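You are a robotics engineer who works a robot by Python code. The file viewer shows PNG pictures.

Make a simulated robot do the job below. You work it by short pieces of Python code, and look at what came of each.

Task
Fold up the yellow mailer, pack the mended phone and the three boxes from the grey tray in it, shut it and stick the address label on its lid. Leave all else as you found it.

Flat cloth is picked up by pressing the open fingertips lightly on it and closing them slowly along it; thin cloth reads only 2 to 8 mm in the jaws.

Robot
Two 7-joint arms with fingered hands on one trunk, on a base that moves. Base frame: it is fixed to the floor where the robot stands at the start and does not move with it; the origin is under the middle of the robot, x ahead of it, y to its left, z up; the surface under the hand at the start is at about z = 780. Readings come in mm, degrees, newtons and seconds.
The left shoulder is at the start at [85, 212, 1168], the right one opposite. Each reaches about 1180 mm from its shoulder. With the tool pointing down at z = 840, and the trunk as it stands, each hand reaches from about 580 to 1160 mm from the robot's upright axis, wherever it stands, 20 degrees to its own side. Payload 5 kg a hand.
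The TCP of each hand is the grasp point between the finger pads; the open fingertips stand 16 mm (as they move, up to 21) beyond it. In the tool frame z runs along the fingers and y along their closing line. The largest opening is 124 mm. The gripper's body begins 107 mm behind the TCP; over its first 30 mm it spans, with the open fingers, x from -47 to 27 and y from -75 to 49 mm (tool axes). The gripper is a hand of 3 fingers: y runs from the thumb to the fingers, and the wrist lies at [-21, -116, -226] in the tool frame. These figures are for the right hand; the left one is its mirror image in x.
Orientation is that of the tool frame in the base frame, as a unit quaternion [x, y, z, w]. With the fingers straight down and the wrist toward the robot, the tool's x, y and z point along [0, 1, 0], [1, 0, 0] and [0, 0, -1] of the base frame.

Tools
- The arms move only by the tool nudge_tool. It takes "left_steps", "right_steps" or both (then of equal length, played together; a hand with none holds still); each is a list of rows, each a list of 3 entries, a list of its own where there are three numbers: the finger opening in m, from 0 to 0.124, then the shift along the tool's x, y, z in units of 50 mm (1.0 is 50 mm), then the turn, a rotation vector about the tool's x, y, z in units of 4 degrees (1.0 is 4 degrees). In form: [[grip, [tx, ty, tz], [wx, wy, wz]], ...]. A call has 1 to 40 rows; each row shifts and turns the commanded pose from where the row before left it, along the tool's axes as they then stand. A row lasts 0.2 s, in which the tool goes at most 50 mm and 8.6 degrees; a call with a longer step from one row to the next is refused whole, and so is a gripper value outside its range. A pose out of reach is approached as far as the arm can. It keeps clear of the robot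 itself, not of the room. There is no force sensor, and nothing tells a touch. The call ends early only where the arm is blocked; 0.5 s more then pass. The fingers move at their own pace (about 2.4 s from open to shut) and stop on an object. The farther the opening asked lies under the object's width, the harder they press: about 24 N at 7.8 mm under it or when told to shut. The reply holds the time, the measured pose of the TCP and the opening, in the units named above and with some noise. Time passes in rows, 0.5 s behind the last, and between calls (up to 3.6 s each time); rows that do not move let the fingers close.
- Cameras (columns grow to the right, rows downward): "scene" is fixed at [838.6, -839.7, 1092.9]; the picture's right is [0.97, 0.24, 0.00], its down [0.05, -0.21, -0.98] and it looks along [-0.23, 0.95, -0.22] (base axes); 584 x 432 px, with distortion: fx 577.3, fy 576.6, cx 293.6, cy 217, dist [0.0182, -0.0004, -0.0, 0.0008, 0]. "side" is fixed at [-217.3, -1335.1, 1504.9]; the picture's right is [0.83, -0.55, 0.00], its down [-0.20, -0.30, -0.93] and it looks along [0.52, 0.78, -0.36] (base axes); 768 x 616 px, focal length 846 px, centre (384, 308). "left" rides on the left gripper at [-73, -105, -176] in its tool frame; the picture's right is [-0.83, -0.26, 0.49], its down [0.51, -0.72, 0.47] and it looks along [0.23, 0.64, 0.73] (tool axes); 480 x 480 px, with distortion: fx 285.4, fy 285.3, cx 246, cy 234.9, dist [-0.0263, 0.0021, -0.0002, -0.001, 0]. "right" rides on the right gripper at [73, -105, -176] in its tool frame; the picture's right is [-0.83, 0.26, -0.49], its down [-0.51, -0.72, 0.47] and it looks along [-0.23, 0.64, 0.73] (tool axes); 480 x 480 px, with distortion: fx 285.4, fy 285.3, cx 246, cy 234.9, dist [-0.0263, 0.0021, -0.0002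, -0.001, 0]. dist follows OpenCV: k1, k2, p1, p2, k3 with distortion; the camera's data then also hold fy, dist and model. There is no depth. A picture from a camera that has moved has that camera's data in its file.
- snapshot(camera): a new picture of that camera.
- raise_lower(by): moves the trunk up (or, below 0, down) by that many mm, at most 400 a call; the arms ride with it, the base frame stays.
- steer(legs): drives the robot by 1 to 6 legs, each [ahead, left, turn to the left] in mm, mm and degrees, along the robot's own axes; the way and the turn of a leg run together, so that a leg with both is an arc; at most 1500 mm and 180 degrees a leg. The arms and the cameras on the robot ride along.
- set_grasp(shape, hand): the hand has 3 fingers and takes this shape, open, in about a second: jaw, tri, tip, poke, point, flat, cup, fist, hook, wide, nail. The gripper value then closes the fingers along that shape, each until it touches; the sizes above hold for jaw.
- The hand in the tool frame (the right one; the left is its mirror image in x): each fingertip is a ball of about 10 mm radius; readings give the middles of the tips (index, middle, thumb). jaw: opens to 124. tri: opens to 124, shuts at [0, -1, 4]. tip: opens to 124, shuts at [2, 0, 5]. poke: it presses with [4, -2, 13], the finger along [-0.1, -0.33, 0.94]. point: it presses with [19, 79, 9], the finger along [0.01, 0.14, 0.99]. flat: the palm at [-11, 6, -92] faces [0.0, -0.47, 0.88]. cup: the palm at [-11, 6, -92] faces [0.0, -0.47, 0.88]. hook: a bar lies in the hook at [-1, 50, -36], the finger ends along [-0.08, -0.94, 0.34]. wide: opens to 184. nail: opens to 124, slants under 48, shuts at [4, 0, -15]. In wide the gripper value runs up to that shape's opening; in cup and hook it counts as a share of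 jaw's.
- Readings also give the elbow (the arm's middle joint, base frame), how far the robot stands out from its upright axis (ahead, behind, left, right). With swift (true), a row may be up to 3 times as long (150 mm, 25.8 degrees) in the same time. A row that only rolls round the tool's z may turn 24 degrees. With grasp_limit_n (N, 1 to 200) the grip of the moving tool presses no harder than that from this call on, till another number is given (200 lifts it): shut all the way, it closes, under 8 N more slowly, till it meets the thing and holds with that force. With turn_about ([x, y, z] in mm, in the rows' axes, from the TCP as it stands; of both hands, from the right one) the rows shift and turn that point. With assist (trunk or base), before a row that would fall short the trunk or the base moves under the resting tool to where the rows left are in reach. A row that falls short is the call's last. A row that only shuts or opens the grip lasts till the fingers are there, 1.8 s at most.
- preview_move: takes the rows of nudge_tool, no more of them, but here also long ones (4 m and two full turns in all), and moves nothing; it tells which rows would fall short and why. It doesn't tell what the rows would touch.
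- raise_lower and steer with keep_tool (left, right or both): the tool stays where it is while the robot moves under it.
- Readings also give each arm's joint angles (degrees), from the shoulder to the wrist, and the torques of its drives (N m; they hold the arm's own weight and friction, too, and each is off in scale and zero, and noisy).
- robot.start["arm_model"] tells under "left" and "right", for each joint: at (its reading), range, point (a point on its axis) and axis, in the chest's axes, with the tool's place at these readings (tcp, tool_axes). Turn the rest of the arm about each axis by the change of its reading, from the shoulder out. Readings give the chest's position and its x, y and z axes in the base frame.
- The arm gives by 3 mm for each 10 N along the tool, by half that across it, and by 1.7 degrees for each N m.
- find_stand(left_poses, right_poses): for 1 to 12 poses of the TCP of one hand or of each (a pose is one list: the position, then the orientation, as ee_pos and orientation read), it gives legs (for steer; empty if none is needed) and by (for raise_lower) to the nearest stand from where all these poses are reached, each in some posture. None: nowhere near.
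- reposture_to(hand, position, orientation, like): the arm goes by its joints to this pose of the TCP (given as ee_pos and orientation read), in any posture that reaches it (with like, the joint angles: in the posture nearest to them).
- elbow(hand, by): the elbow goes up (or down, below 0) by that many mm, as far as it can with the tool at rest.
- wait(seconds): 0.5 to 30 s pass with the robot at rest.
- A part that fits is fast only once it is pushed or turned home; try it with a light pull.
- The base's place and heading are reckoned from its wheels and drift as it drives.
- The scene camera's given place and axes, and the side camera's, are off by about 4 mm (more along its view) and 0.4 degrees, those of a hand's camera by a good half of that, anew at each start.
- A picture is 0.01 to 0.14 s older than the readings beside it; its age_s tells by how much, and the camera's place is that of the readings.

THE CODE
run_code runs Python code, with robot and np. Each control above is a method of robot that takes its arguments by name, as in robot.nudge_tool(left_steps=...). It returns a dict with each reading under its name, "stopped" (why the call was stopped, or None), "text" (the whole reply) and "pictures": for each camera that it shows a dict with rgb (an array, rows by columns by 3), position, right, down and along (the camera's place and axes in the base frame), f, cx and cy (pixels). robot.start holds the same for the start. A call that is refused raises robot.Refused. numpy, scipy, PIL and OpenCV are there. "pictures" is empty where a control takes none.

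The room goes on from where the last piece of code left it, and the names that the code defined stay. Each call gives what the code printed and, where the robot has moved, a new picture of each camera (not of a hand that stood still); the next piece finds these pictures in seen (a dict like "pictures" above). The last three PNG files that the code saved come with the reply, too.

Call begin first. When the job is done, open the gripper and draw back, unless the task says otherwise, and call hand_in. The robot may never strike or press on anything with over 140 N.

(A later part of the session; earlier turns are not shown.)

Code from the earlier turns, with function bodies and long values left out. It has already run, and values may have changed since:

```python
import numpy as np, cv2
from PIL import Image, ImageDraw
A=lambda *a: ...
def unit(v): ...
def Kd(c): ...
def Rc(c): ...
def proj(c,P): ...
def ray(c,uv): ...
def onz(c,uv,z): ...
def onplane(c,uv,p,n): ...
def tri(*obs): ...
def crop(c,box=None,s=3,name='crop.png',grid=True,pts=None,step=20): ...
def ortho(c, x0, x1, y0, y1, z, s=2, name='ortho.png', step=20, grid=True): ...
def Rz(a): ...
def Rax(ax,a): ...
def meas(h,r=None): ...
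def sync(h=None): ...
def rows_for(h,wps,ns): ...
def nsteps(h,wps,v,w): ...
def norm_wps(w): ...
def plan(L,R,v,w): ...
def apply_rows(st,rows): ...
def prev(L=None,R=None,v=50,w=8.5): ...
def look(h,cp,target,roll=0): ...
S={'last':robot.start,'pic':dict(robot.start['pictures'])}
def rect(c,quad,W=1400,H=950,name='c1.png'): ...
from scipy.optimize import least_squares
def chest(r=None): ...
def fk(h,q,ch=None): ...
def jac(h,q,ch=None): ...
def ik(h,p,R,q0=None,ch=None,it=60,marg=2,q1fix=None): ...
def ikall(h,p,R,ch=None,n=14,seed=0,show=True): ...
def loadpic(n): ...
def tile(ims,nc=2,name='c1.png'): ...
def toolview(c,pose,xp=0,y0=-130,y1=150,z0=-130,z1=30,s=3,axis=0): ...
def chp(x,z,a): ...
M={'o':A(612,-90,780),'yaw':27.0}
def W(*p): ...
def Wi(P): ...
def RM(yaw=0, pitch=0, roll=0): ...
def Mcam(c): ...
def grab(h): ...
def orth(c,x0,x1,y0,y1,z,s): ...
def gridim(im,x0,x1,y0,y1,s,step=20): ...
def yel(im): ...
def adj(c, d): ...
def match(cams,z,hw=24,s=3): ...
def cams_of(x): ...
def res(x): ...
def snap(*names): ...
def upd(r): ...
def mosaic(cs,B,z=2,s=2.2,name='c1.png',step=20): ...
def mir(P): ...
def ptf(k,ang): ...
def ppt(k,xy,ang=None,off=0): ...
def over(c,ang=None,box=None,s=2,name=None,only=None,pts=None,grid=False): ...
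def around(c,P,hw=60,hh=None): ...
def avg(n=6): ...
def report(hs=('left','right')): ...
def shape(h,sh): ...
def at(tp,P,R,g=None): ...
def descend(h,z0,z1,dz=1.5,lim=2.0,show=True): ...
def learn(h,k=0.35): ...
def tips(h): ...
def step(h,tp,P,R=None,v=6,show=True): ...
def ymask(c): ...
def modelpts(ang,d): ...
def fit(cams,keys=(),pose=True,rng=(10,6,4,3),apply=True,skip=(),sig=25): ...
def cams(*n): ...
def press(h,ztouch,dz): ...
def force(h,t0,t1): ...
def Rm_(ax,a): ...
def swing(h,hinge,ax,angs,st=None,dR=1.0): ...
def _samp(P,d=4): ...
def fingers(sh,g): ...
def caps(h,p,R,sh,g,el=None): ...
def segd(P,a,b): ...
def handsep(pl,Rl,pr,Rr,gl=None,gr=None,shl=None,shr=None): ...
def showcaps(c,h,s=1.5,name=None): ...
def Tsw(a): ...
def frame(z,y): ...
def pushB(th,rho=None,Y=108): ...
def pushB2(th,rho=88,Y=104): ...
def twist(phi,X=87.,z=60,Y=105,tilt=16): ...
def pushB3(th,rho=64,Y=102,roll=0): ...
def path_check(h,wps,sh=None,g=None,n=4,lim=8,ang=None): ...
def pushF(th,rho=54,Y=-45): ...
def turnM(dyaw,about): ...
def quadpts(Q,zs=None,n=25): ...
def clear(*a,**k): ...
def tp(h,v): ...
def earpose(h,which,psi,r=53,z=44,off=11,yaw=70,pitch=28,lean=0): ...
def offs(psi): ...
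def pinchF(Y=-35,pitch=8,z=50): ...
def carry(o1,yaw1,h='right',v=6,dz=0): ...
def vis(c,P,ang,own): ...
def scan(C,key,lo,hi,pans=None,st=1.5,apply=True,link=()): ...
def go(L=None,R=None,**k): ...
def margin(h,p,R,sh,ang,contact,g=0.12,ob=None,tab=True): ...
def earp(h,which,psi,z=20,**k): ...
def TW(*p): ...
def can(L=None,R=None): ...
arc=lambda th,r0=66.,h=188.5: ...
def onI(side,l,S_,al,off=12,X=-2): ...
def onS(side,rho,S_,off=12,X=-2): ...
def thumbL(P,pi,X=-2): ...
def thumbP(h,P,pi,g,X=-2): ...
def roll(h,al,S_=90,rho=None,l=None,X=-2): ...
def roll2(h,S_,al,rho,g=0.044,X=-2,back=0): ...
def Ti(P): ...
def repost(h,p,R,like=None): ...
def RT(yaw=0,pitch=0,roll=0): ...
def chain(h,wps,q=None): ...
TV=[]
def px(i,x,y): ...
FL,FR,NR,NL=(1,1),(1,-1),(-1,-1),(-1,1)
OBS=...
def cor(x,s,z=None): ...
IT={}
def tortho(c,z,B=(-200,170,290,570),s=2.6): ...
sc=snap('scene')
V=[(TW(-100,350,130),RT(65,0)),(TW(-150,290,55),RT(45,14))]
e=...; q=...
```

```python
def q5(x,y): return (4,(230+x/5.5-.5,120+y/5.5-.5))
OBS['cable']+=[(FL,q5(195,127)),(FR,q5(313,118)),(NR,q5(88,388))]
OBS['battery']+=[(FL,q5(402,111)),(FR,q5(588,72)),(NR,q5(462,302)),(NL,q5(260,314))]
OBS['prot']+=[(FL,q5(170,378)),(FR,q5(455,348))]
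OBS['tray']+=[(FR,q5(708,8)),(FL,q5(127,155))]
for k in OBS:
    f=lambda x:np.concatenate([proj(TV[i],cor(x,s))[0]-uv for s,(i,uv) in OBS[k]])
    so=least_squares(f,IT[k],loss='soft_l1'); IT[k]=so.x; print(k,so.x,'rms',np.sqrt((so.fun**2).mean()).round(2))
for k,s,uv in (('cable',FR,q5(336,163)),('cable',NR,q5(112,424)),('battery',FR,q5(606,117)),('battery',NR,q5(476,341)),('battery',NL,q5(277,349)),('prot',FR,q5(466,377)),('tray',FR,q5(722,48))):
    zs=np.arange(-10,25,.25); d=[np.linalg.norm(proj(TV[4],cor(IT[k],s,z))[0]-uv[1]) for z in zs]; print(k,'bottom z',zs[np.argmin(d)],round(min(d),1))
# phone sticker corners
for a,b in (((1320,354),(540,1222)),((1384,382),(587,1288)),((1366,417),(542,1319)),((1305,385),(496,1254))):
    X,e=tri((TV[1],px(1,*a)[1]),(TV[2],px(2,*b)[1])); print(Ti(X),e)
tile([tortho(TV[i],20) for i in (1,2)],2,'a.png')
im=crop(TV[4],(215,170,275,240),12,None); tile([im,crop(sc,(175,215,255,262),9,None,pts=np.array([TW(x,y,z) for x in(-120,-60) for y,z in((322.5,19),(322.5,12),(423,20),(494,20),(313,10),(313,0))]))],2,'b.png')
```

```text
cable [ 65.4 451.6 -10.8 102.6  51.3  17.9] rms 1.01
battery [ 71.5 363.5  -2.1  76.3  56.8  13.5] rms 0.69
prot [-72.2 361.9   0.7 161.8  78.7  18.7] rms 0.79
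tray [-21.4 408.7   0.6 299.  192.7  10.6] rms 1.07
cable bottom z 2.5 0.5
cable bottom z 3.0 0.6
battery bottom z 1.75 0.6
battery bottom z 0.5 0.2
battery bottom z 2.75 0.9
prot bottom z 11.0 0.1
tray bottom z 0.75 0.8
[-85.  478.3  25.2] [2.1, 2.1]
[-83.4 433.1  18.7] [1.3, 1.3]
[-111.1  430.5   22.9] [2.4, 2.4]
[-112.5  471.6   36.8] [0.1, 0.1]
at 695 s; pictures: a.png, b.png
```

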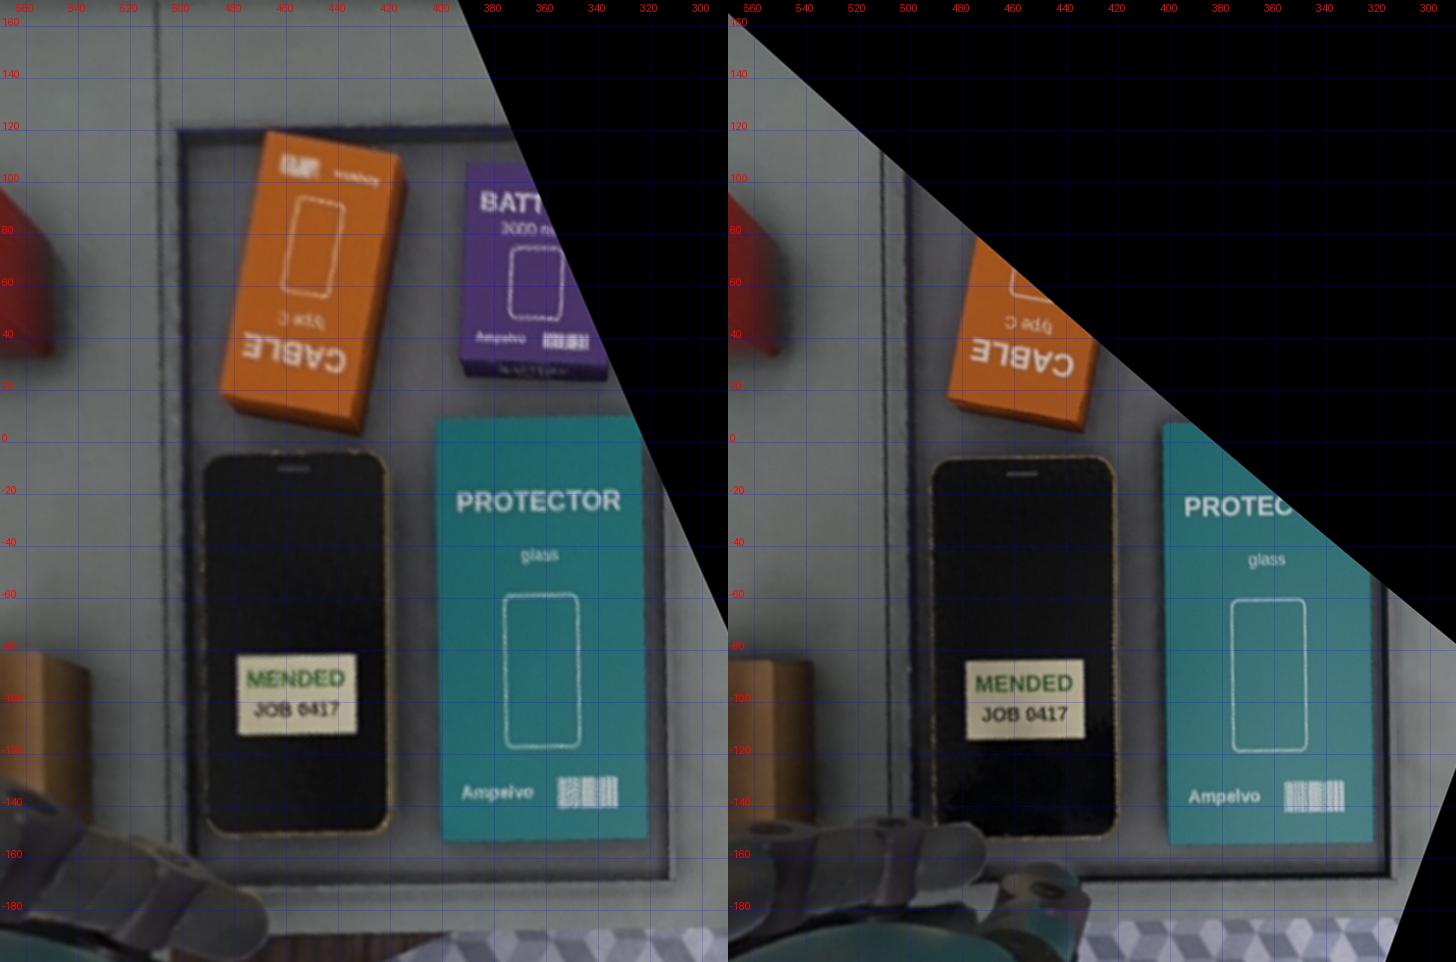

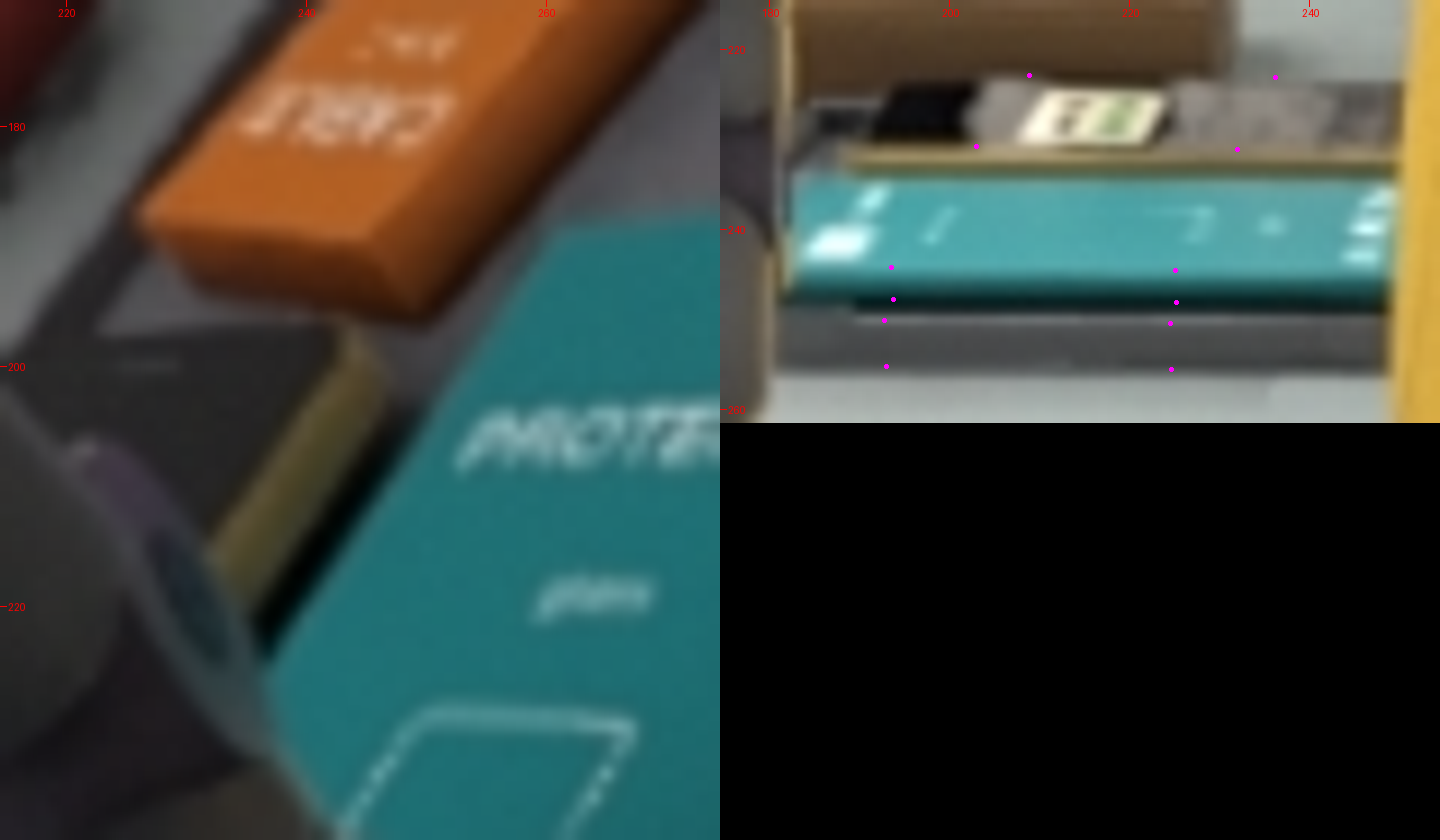

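```python
IT['phone']=A(-78.5,456,0.2,147,71,19.5)
ZB={'prot':11,'phone':11,'cable':2.3,'battery':2.3,'tray':0}
def tipsT(h='left'):
    p,R=meas(h); return Ti(p+A(S['last'][h+'_fingertips'])@R.T)
def overT(c,box=None,s=2,keys=None):
    im=crop(c,box,s,None,False); d=ImageDraw.Draw(im,'RGBA'); b=box or (0,0)
    for k in (keys or IT):
        uv=proj(c,np.array([cor(IT[k],q) for q in (FL,FR,NR,NL,FL)])); d.line([((u+.5-b[0])*s,(v+.5-b[1])*s) for u,v in uv],fill=(255,255,0,200))
    return im
go(R=(W(-32,-215,165),RM(90,8)),v=20,quiet=True)
go(L=[(TW(-130,320,110),RT(60,0)),(TW(-72,360,100),RT(90.7,0))],v=25,quiet=True)
shape('left','tip')
go(L=(TW(-72,360,70),RT(90.7,0),0.084),v=15); upd(robot.wait(seconds=1)); learn('left')
print(S['last']['left_fingertips'],tipsT())
go(L=(TW(-72,360,46),RT(90.7,0)),v=10); print(tipsT())
C=cams(); tile([overT(C[1],s=1.8),crop(C[0],(150,150,300,270),6,None,False)],2,'a.png')
```

```text
left p [ 49.4 452.   69.5] err [ 0.7  0.3 -0.5] rot [0.4 0.  0.3] g 85.9 tips [[58.0, 504.0, 66.0], [37.0, 450.0, 125.0], [42.0, 397.0, 66.0]] elb [-334.  618.  288.] q [  59.   45.  -56.  104.   24. -113.  116.]
[[0.4, 51.9, 5.3], [12.6, -4.1, -56.9], [-0.7, -53.0, 3.9]] [[-72.8 412.3  64.3]
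 [-83.9 355.7 126.2]
 [-69.8 307.4  65.1]]
left p [ 48.5 452.2  45.6] err [-0.2  0.4 -0.4] rot [0.4 0.  0.3] g 85.9 tips [[56.0, 504.0, 41.0], [35.0, 450.0, 102.0], [41.0, 400.0, 41.0]] elb [-337.  618.  277.] q [  58.   44.  -56.  102.   23. -111.  116.]
[[-73.6 412.3  40.6]
 [-84.7 355.7 102.5]
 [-70.6 307.4  41.4]]
at 703 s; pictures: scene, right, left, side, a.png
```

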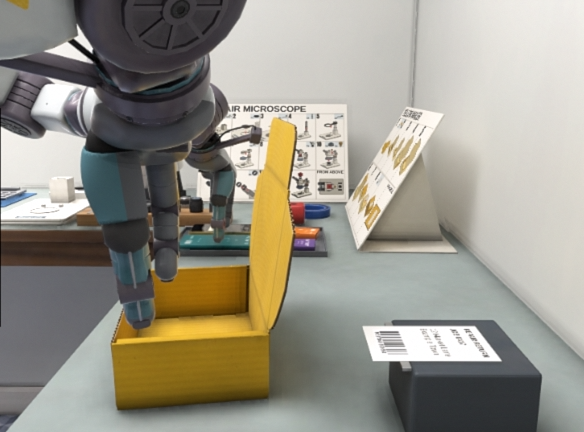

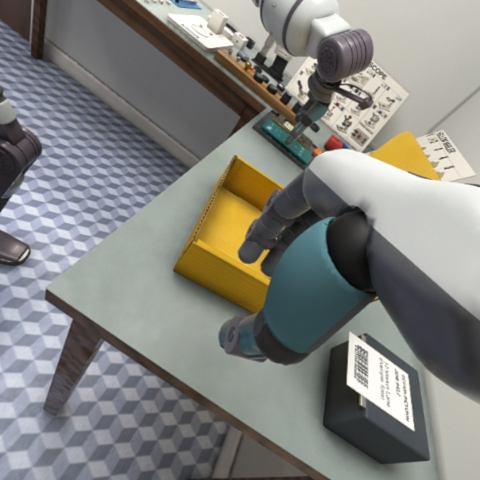

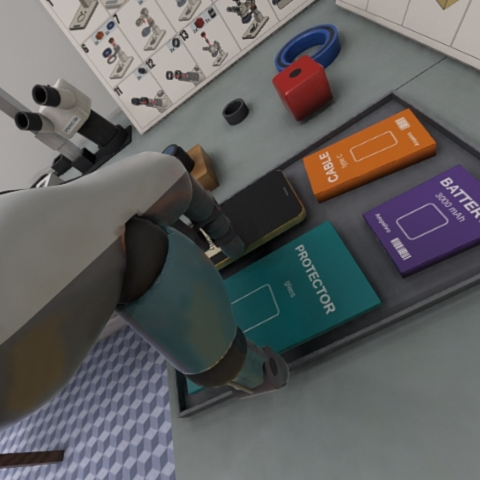

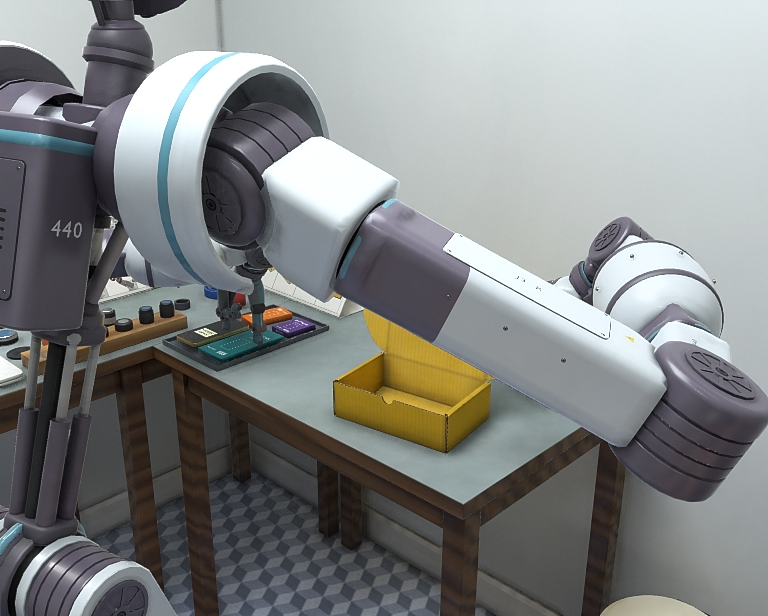

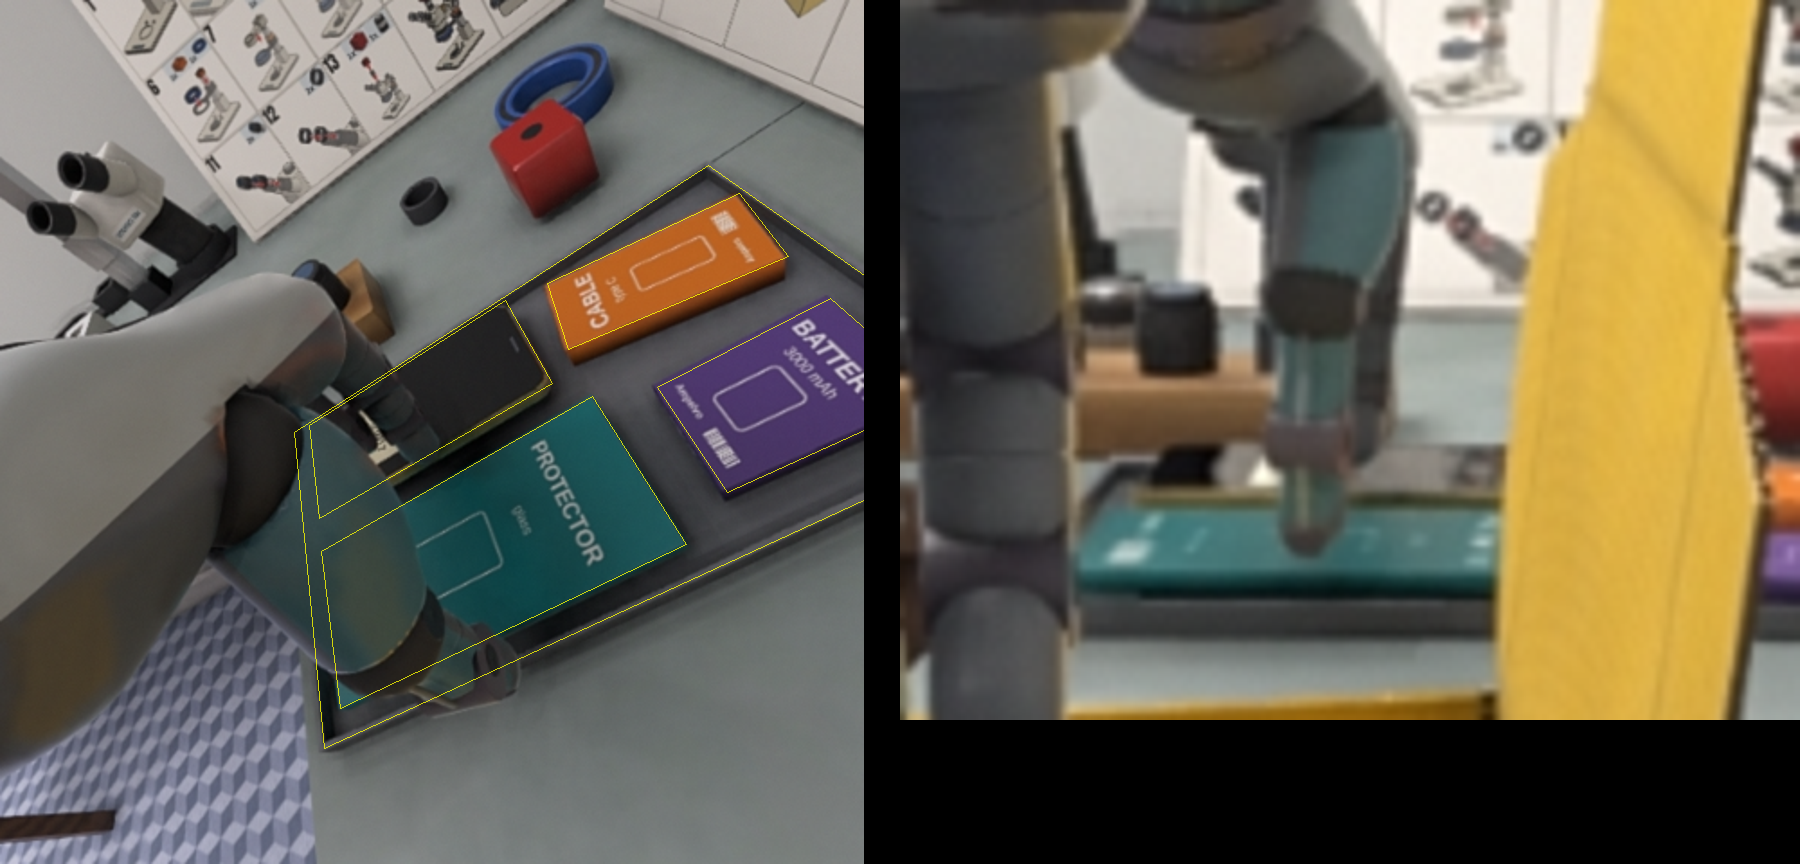

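```python
def dstep(P,R=None,v=4,h='left'):
    t0=A(S['last'][h+'_joint torques'])
    go(**{h[0].upper():(TW(*P),R)},v=v,quiet=True); p,_=meas(h)
    print(A(P),'err',Ti(p)-A(P),'tips',tipsT(h)[[0,2]].round(1).tolist(),'dF',force(h,t0,A(S['last'][h+'_joint torques'])))
go(L=(TW(-72,362,44),None,0.080),v=4,quiet=True); upd(robot.wait(seconds=1)); print(S['last']['left_fingertips'],S['last']['left_grip_width'])
for z in (34,30,27.5,26): dstep((-72,362,z))
C=cams(); tile([overT(C[1],(120,150,400,430),3.2),crop(C[0],(170,200,270,270),9,None,False)],2,'a.png')
```

```text
[[0.3, 49.2, 5.1], [12.9, -4.2, -55.6], [0.1, -51.5, 4.6]] 81.1
[-72. 362.  34.] err [-1.2  0.3  0.7] tips [[-74.4, 411.5, 29.9], [-72.4, 310.8, 29.8]] dF [-0.5 -2.   3.5]
[-72. 362.  30.] err [-0.8  0.3 -0.1] tips [[-74.0, 411.5, 25.1], [-72.0, 310.9, 25.0]] dF [ 1.9  2.3 -6.8]
[-72.  362.   27.5] err [-0.2  0.7  2.3] tips [[-73.4, 411.9, 25.0], [-71.4, 311.2, 24.9]] dF [-0.4 -1.8  3.4]
[-72. 362.  26.] err [-0.3  0.7  0.4] tips [[-72.6, 412.0, 21.6], [-71.5, 311.3, 21.5]] dF [-1.9 -0.4  1.2]
at 707 s; pictures: scene, left, side, a.png
```

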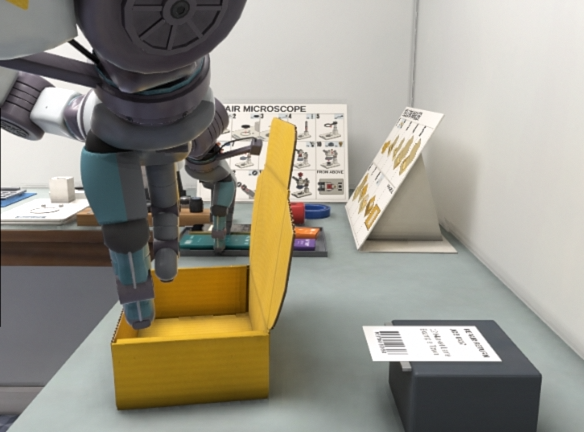

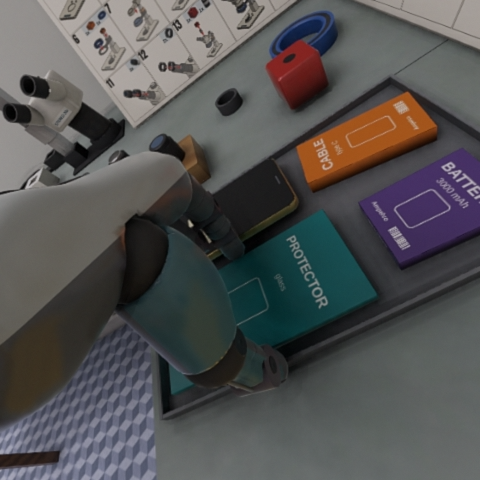

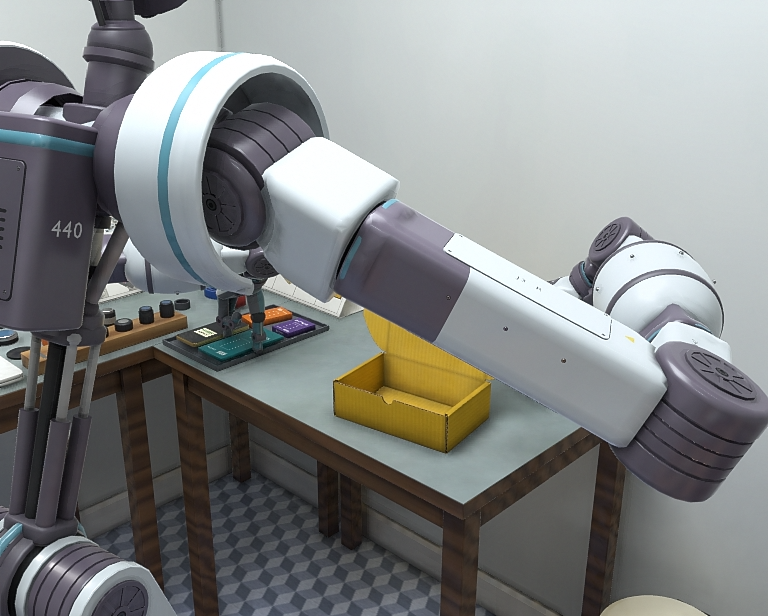

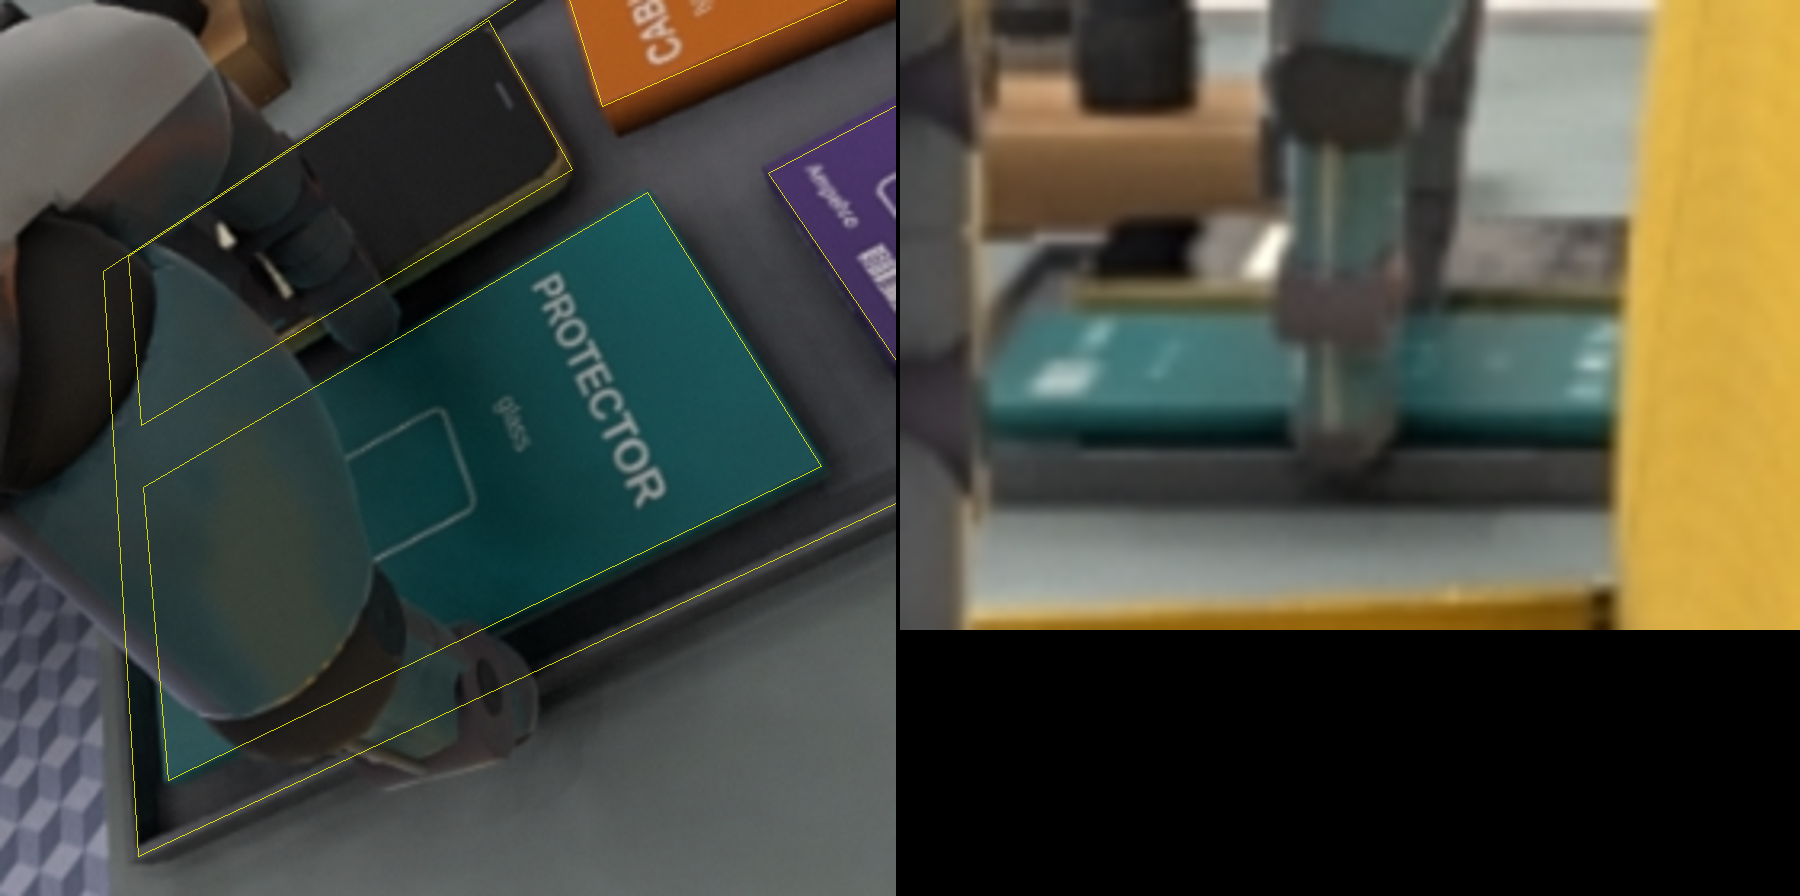

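```python
go(L=(None,None,0.0),quiet=True,grasp_limit_n=12); upd(robot.wait(seconds=1)); print(S['last']['left_fingertips'],S['last']['left_grip_width'])
dstep((-72,362,40),v=3); print(S['last']['left_fingertips'],S['last']['left_grip_width'])
C=cams(); tile([overT(C[1],(120,150,400,430),3.2),crop(C[0],(170,200,270,270),9,None,False)],2,'a.png')
```

```text
[[0.2, 46.6, 4.7], [13.6, -4.0, -63.7], [-0.7, -48.0, 3.9]] 73.8
[-72. 362.  40.] err [-1.1 -0.1  0.7] tips [[-72.2, 392.1, 36.6], [-72.2, 329.4, 37.0]] dF [ 0.8  1.9 -4.5]
[[-1.4, 30.2, 4.3], [12.5, -3.8, -56.9], [-0.3, -32.5, 3.5]] 41.6
at 712 s; pictures: scene, left, side, a.png
```

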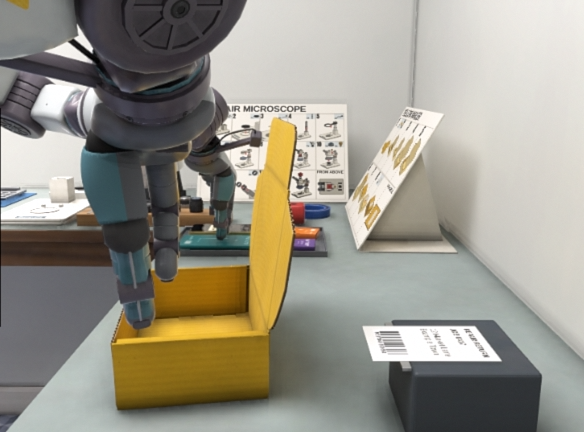

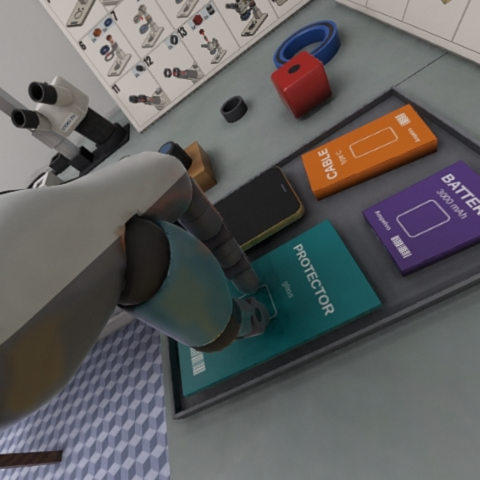

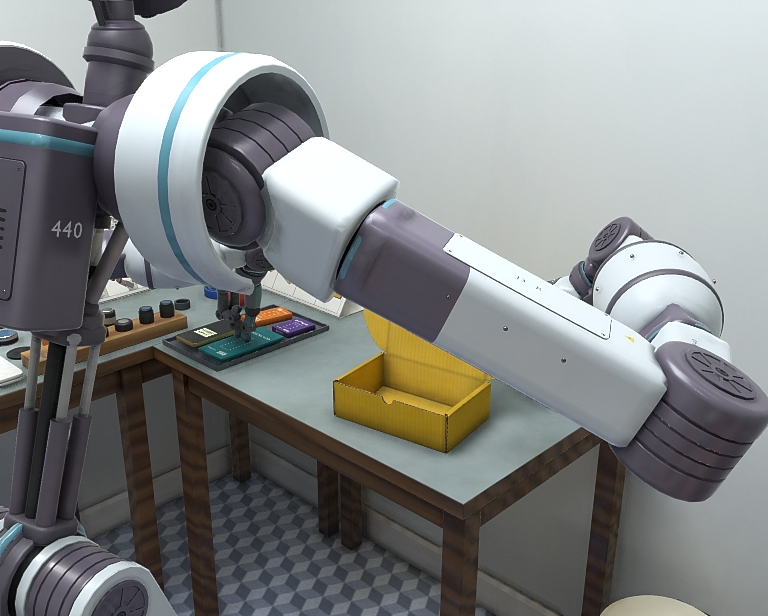

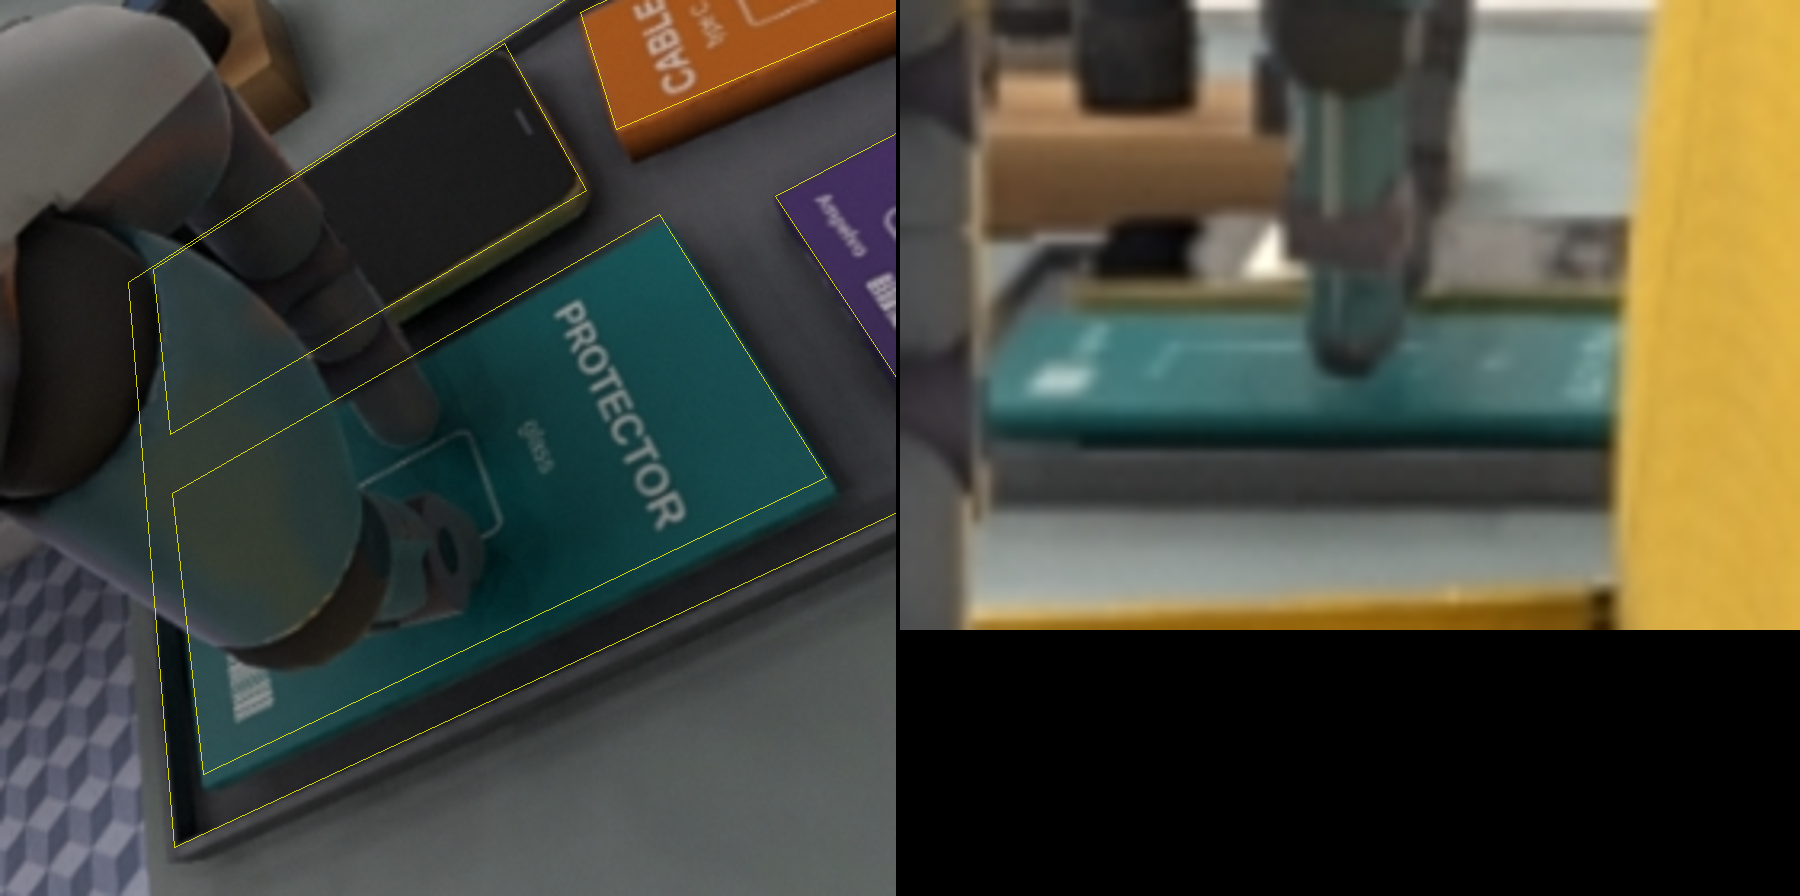

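```python
def bright(c,gm=0.5):
    d=dict(c); d['rgb']=(255*(c['rgb']/255.)**gm).astype(np.uint8); return d
go(L=[(TW(-72,362,55),None,0.088),(TW(-120,400,50),RT(85,-8))],v=10,quiet=True); c6=snap('left')
tile([crop(bright(C[1]),(190,160,400,400),4.2,None),crop(bright(c6),(230,160,480,440),3.6,None)],2,'a.png')
crop(bright(TV[4]),(250,175,330,310),8,'b.png')
tile([tortho(bright(c),11,(-180,40,300,510),4) for c in (C[1],c6)],2,'c.png')
```

```text
at 715 s; pictures: scene, left, side, a.png, b.png, c.png
```

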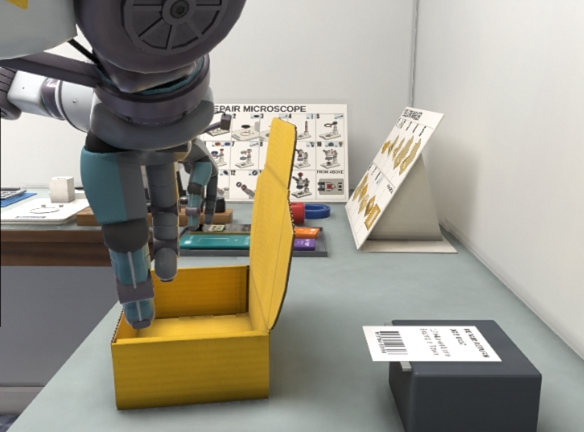

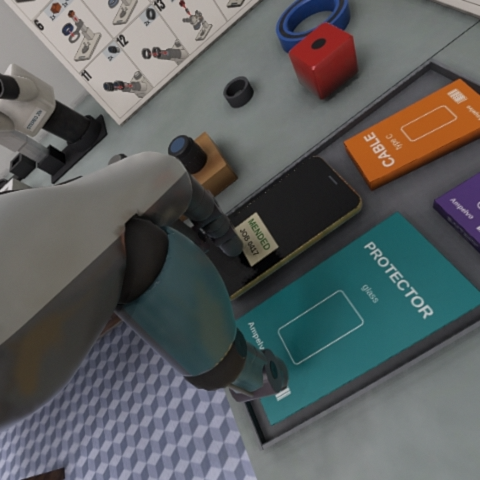

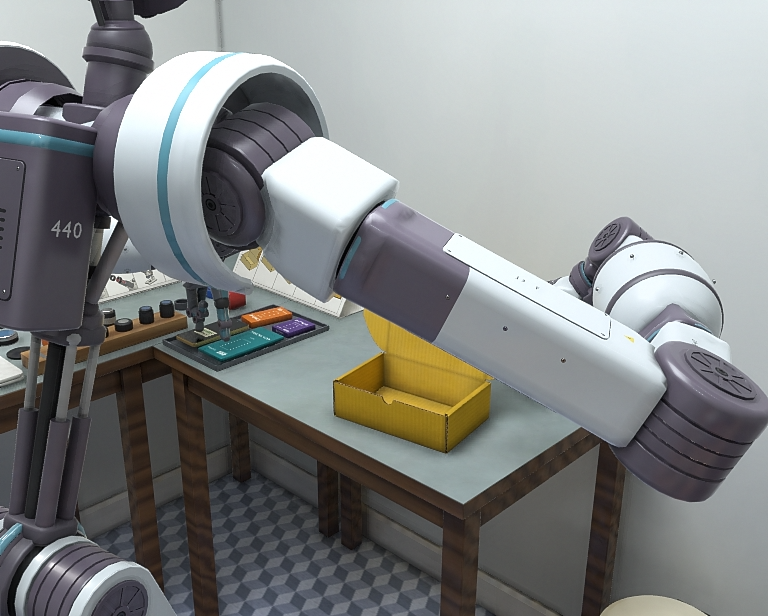

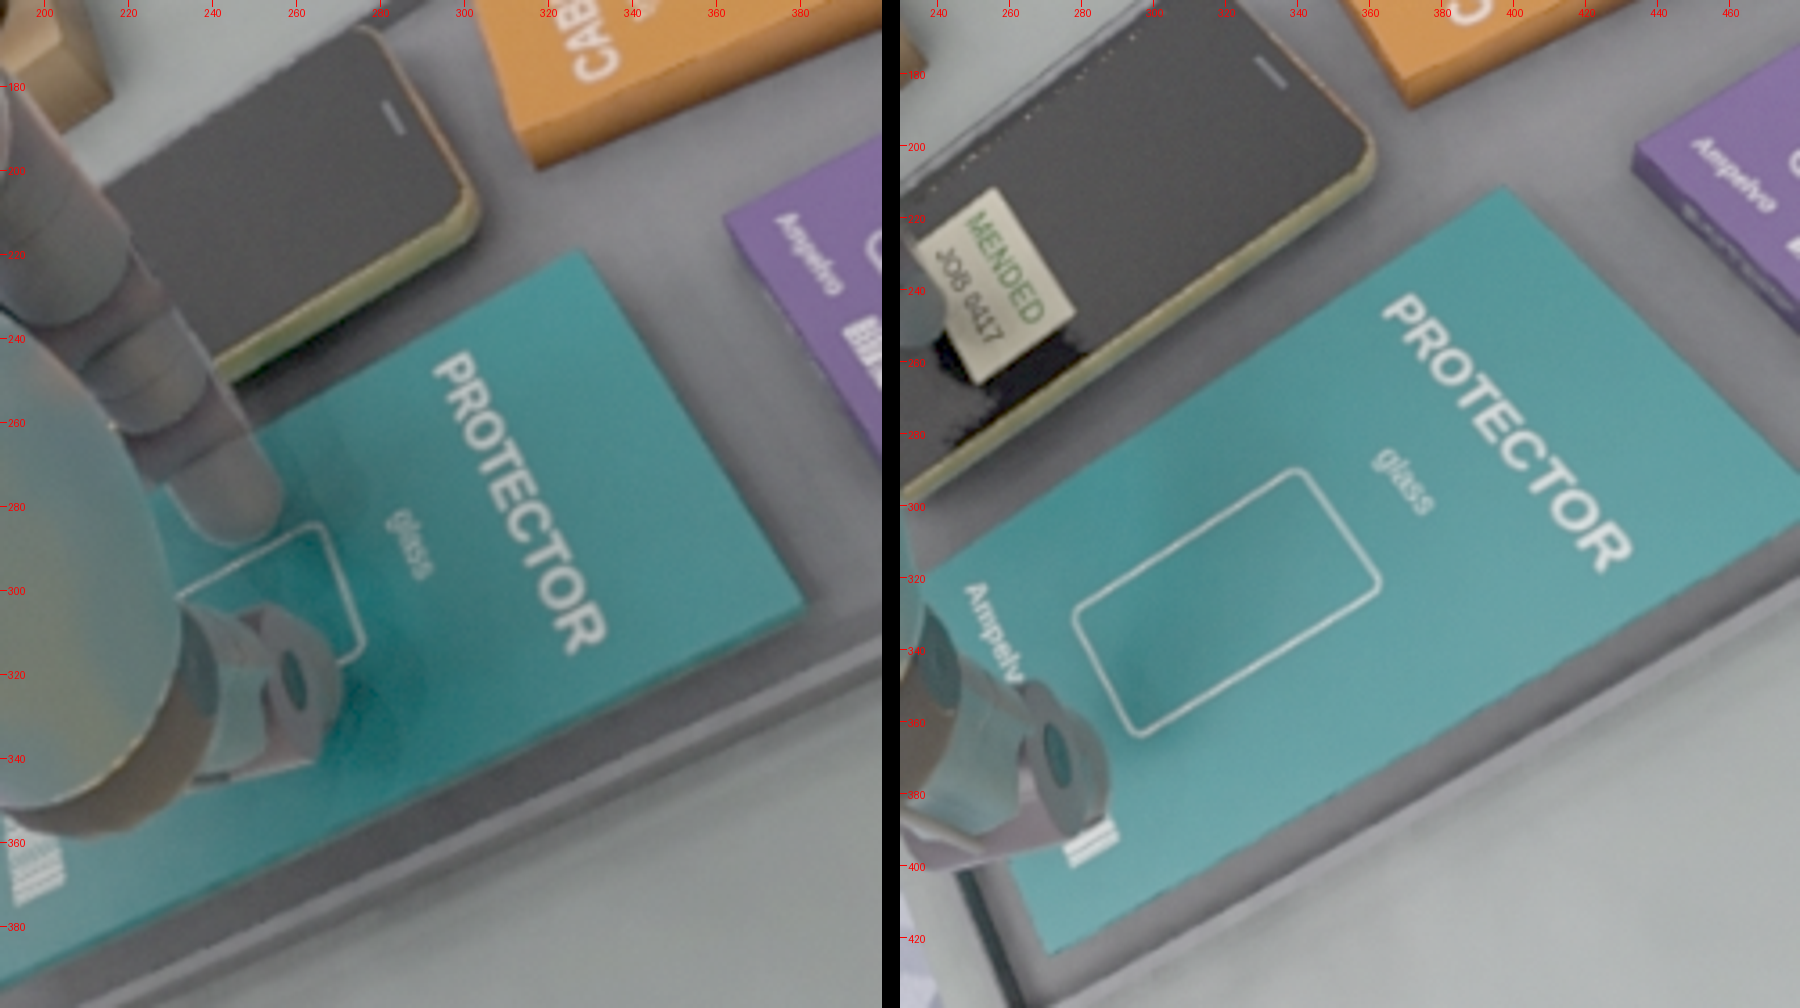

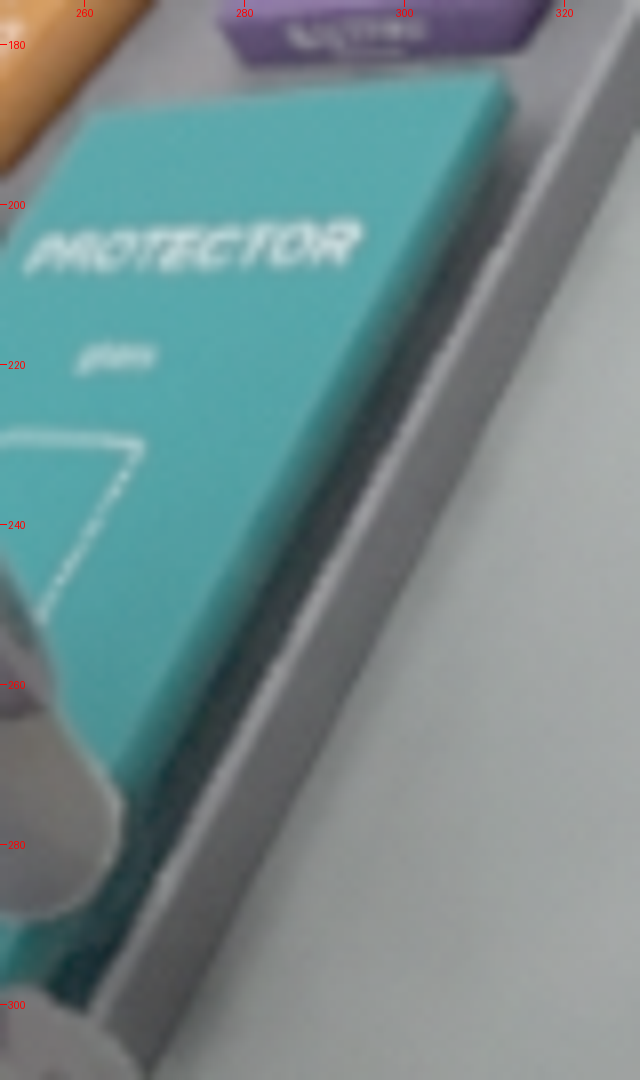

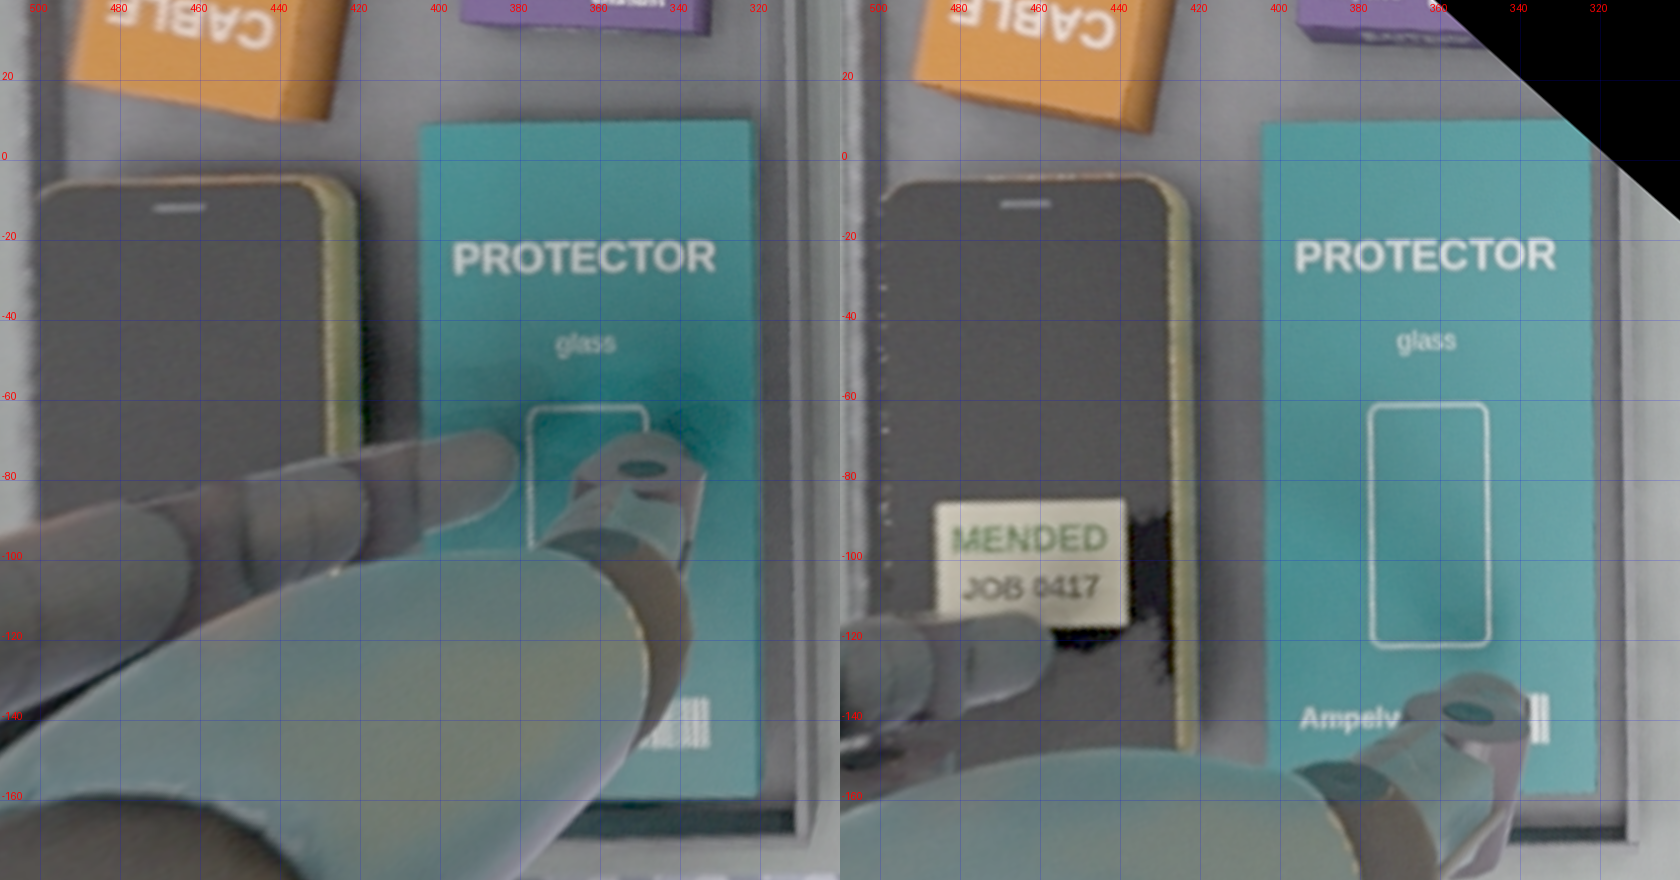

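```python
IT['prot']=A(-72.5,361.3,0.6,163,80,17)
Rg=RT(90.6,1)
go(L=[(TW(-72,353,55),Rg,0.098)],v=15,quiet=True); upd(robot.wait(seconds=0.5)); print(S['last']['left_fingertips'])
for z in (34,26,23,21): dstep((-72,353,z),v=5)
c1=snap('left')
for y in (350,): pass
go(L=(None,None,0.0),quiet=True,grasp_limit_n=12)
for i in range(2): upd(robot.wait(seconds=1)); print(S['last']['left_fingertips'],S['last']['left_grip_width'])
C=cams(); tile([overT(bright(c1,.7),(120,150,400,430),3.2),overT(bright(C[1],.7),(120,150,400,430),3.2),crop(C[0],(170,200,270,270),9,None,False)],2,'a.png')
```

```text
[[0.2, 57.6, 4.8], [12.5, -3.8, -56.9], [0.1, -60.1, 2.5]]
[-72. 353.  34.] err [-0.5 -0.1 -0.6] tips [[-73.4, 410.6, 29.5], [-71.9, 292.9, 29.9]] dF [-1.3 -0.8 -0.2]
[-72. 353.  26.] err [0.6 0.4 0.7] tips [[-72.2, 411.1, 23.2], [-70.8, 293.4, 22.8]] dF [0.6 0.6 0.6]
[-72. 353.  23.] err [-0.1  1.   0.6] tips [[-73.2, 411.7, 19.7], [-71.4, 293.9, 20.1]] dF [-0.1  0.1  0.8]
[-72. 353.  21.] err [-0.6  0.5 -0.1] tips [[-73.6, 411.1, 17.0], [-71.8, 293.4, 17.4]] dF [ 1.6  0.2 -2.3]
[[-0.1, 47.1, 5.3], [12.5, -2.1, -70.5], [0.3, -47.3, 4.6]] 74.2
[[-0.1, 47.1, 5.3], [12.5, -2.1, -70.5], [0.3, -47.3, 4.6]] 74.2
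at 724 s; pictures: scene, left, side, a.png
```

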